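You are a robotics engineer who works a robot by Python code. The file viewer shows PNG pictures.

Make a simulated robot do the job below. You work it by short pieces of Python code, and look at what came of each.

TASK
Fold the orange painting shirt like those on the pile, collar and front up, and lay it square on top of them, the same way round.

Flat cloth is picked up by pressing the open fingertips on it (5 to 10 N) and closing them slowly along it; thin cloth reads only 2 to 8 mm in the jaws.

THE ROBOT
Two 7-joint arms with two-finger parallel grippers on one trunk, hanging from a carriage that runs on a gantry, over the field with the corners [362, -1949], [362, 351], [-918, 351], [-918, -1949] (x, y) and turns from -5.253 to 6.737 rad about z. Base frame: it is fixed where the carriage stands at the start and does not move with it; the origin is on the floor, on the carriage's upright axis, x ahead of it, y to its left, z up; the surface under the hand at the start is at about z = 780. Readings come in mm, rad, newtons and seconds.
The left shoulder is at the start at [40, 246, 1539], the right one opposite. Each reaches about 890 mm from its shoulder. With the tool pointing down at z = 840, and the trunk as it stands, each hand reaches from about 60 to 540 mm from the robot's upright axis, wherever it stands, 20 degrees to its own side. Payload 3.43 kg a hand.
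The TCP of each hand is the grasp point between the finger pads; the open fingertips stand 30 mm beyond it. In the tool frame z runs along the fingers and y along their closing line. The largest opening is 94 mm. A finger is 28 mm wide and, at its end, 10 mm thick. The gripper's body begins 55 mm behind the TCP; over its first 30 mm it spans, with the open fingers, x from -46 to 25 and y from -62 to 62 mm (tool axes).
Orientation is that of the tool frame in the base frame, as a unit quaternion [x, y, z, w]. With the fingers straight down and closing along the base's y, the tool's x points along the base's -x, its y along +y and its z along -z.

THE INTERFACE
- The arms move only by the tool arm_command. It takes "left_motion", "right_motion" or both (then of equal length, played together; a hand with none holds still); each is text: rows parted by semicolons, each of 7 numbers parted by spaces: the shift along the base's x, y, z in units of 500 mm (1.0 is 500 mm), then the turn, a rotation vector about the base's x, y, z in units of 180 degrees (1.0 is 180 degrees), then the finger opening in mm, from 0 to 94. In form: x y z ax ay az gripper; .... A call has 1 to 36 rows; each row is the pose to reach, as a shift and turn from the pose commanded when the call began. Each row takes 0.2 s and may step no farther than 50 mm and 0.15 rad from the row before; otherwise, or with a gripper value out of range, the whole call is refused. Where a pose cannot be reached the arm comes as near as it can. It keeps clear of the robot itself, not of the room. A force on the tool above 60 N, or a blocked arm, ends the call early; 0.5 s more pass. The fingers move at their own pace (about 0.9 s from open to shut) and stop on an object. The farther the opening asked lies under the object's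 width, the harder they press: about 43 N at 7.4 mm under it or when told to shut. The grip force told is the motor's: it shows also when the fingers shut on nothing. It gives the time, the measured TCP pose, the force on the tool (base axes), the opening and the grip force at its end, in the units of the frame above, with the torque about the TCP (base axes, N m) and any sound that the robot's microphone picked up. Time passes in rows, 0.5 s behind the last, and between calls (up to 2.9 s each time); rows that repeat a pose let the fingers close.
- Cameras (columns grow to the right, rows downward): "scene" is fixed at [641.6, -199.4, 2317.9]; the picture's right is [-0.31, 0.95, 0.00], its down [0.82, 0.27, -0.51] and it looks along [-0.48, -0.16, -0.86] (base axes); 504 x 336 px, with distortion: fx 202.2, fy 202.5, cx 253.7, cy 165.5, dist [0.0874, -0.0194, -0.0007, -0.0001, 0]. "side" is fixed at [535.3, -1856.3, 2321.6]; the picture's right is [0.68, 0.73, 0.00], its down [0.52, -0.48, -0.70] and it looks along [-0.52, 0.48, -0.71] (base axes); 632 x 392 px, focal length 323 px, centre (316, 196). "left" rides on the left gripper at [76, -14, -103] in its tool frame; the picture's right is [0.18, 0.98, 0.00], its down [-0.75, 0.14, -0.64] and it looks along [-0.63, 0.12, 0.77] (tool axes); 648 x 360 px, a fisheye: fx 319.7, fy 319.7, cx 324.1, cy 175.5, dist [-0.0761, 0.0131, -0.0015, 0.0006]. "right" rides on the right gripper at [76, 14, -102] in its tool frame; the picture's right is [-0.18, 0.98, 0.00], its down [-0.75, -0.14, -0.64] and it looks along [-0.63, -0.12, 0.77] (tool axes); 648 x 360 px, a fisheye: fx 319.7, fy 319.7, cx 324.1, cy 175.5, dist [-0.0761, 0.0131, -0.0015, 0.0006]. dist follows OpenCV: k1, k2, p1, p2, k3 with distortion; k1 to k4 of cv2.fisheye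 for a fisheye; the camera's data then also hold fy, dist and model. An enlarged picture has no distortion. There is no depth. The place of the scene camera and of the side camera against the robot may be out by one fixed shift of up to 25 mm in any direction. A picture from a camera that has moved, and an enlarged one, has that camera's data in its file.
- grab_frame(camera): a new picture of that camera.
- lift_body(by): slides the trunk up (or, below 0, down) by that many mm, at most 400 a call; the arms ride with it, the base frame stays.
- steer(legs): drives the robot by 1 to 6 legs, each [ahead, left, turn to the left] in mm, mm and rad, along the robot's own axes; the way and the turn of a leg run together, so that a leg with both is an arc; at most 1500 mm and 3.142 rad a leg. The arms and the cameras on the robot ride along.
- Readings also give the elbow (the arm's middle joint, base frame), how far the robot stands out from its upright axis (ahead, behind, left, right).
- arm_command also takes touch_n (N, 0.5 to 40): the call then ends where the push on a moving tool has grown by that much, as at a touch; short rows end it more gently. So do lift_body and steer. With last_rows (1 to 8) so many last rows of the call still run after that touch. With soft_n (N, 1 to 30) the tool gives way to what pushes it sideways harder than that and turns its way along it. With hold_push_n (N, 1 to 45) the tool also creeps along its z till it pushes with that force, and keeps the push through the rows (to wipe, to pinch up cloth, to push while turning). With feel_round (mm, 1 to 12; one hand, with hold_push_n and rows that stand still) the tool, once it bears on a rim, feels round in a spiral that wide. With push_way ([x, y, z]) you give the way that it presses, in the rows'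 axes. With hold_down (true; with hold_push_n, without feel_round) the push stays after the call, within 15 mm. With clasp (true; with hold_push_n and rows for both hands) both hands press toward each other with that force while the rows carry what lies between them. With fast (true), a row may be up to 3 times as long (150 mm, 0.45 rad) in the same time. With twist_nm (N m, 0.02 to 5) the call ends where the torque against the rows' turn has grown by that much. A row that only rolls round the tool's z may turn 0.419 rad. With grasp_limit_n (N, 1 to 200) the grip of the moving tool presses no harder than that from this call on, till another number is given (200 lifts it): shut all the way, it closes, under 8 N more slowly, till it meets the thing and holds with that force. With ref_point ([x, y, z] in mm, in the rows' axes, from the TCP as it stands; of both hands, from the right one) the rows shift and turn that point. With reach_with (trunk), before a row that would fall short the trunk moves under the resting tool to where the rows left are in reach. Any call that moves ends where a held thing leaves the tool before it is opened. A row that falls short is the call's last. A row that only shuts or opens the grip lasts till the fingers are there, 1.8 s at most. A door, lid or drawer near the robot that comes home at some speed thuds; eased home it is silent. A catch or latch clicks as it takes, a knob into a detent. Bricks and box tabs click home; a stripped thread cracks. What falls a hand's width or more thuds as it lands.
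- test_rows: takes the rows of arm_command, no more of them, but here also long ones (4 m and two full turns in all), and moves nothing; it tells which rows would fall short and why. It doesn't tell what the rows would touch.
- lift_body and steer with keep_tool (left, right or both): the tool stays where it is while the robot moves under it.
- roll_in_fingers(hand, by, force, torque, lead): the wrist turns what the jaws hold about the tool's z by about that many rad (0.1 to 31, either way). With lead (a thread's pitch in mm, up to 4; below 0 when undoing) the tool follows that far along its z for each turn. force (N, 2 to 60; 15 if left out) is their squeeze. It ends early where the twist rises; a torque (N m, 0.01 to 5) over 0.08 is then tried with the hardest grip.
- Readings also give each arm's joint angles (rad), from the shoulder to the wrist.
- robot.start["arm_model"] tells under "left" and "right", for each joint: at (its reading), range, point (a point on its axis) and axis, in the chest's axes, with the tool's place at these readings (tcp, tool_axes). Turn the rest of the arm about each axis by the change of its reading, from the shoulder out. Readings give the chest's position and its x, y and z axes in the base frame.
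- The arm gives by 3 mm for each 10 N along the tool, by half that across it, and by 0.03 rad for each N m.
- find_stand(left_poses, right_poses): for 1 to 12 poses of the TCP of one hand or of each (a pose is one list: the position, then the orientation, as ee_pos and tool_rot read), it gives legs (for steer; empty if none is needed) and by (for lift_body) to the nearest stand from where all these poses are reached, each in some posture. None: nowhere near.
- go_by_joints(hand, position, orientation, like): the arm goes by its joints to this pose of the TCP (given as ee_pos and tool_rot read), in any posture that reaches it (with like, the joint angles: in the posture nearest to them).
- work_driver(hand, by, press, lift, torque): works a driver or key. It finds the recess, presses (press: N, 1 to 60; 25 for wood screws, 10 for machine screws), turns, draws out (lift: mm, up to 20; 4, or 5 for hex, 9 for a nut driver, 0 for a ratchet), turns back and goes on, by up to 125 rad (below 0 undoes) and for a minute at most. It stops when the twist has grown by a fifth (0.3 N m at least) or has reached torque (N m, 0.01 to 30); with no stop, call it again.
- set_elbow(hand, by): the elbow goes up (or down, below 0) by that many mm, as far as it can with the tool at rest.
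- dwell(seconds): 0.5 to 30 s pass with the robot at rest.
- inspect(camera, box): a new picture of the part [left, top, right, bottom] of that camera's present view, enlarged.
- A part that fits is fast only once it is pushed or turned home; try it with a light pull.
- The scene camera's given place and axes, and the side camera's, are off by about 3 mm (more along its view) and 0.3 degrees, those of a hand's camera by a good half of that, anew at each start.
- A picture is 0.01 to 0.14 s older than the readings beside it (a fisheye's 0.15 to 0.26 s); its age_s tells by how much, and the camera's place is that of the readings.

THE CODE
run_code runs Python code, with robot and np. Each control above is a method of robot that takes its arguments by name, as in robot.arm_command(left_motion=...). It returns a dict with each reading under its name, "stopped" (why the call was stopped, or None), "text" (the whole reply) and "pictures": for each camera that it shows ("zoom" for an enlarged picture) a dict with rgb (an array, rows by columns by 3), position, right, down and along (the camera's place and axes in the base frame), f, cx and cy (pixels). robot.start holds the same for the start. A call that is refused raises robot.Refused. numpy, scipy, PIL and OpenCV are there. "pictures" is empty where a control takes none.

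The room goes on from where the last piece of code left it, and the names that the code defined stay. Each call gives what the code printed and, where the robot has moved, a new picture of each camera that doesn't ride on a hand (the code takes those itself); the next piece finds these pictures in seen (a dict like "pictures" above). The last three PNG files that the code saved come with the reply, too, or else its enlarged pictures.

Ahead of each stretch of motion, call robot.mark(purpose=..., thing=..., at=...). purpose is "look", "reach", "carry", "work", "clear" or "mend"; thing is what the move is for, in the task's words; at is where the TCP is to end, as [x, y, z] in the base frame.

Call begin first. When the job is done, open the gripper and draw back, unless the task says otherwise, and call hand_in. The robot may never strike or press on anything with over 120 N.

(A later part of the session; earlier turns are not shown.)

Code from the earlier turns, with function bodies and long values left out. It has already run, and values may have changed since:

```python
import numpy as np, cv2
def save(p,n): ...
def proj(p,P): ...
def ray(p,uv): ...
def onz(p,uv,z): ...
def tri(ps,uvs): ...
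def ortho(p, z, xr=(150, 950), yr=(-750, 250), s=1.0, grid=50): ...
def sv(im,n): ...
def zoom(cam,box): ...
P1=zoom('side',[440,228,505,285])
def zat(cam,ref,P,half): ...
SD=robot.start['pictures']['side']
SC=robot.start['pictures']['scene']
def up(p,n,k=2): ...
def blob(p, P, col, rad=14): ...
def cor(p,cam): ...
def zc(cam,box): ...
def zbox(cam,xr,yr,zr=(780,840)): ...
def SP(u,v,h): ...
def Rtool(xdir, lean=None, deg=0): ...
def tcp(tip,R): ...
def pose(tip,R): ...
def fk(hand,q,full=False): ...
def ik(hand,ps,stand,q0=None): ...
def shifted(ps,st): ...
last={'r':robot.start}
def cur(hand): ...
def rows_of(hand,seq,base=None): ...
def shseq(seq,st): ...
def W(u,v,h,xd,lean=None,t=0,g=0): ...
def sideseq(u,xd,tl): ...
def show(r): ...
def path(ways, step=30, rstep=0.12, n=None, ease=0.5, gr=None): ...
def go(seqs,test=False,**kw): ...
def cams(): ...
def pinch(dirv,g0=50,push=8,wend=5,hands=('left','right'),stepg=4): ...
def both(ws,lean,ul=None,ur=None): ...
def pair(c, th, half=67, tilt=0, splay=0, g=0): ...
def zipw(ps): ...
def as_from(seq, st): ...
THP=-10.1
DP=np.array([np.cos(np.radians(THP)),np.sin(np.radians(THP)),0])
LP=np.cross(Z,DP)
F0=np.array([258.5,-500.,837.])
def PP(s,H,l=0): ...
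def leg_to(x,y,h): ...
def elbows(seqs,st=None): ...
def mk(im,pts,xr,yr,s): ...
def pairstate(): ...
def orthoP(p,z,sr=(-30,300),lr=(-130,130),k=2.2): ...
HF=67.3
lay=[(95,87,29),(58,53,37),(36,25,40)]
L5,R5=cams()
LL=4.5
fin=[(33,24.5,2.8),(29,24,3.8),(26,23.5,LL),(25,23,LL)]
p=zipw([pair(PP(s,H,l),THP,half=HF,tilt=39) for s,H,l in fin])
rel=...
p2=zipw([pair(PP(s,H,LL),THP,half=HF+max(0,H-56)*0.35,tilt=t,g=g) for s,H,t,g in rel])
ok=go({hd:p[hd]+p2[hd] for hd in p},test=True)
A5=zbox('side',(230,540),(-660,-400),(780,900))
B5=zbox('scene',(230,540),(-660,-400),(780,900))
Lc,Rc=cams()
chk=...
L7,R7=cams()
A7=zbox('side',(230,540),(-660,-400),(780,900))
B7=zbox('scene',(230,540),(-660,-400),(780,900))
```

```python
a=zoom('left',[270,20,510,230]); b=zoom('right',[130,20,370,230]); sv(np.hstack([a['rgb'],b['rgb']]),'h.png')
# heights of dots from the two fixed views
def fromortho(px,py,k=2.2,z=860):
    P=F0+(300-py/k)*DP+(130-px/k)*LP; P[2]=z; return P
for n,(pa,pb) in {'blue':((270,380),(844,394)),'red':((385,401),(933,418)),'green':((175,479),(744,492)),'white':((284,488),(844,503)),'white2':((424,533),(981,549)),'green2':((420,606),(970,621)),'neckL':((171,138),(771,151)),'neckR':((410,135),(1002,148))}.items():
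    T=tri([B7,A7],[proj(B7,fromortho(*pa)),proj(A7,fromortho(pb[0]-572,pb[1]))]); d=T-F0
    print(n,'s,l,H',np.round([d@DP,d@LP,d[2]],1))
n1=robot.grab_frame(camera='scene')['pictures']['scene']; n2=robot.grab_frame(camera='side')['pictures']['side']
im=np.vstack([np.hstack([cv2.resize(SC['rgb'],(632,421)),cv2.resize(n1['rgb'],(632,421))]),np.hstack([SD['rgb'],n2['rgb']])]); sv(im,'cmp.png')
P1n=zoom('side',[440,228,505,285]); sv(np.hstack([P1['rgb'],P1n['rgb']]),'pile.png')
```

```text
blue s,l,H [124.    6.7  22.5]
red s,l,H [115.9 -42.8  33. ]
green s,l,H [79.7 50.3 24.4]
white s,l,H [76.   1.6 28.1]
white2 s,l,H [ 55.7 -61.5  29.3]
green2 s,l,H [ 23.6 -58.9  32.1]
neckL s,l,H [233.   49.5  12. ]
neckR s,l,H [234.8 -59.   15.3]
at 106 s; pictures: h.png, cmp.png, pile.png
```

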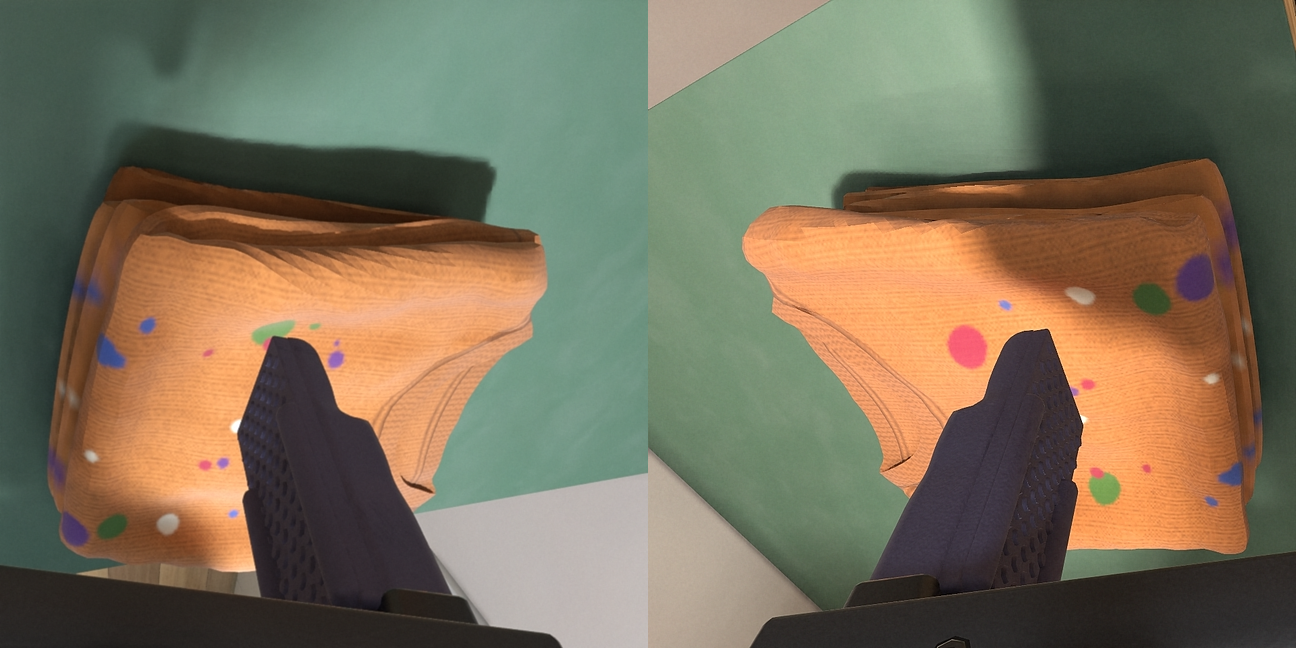

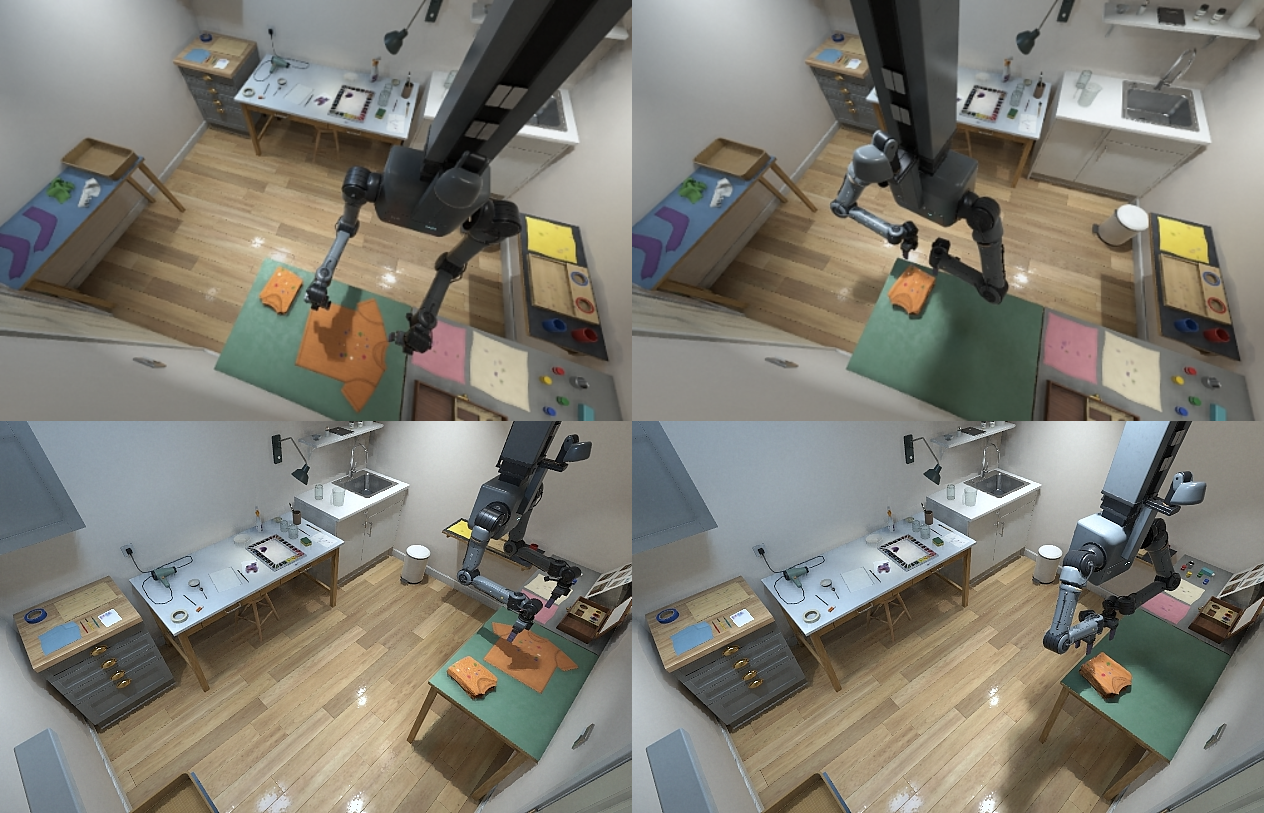

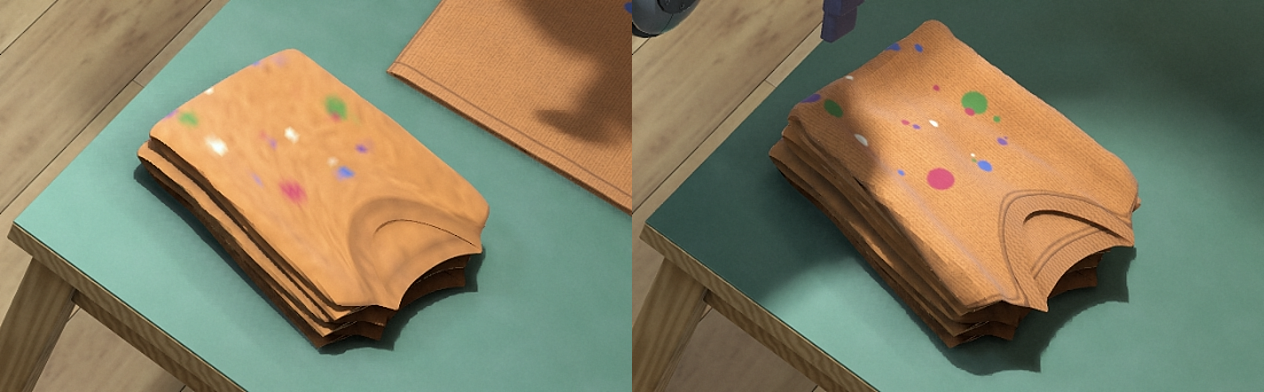

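Request:
hand_in()

```text
Handed in.
```

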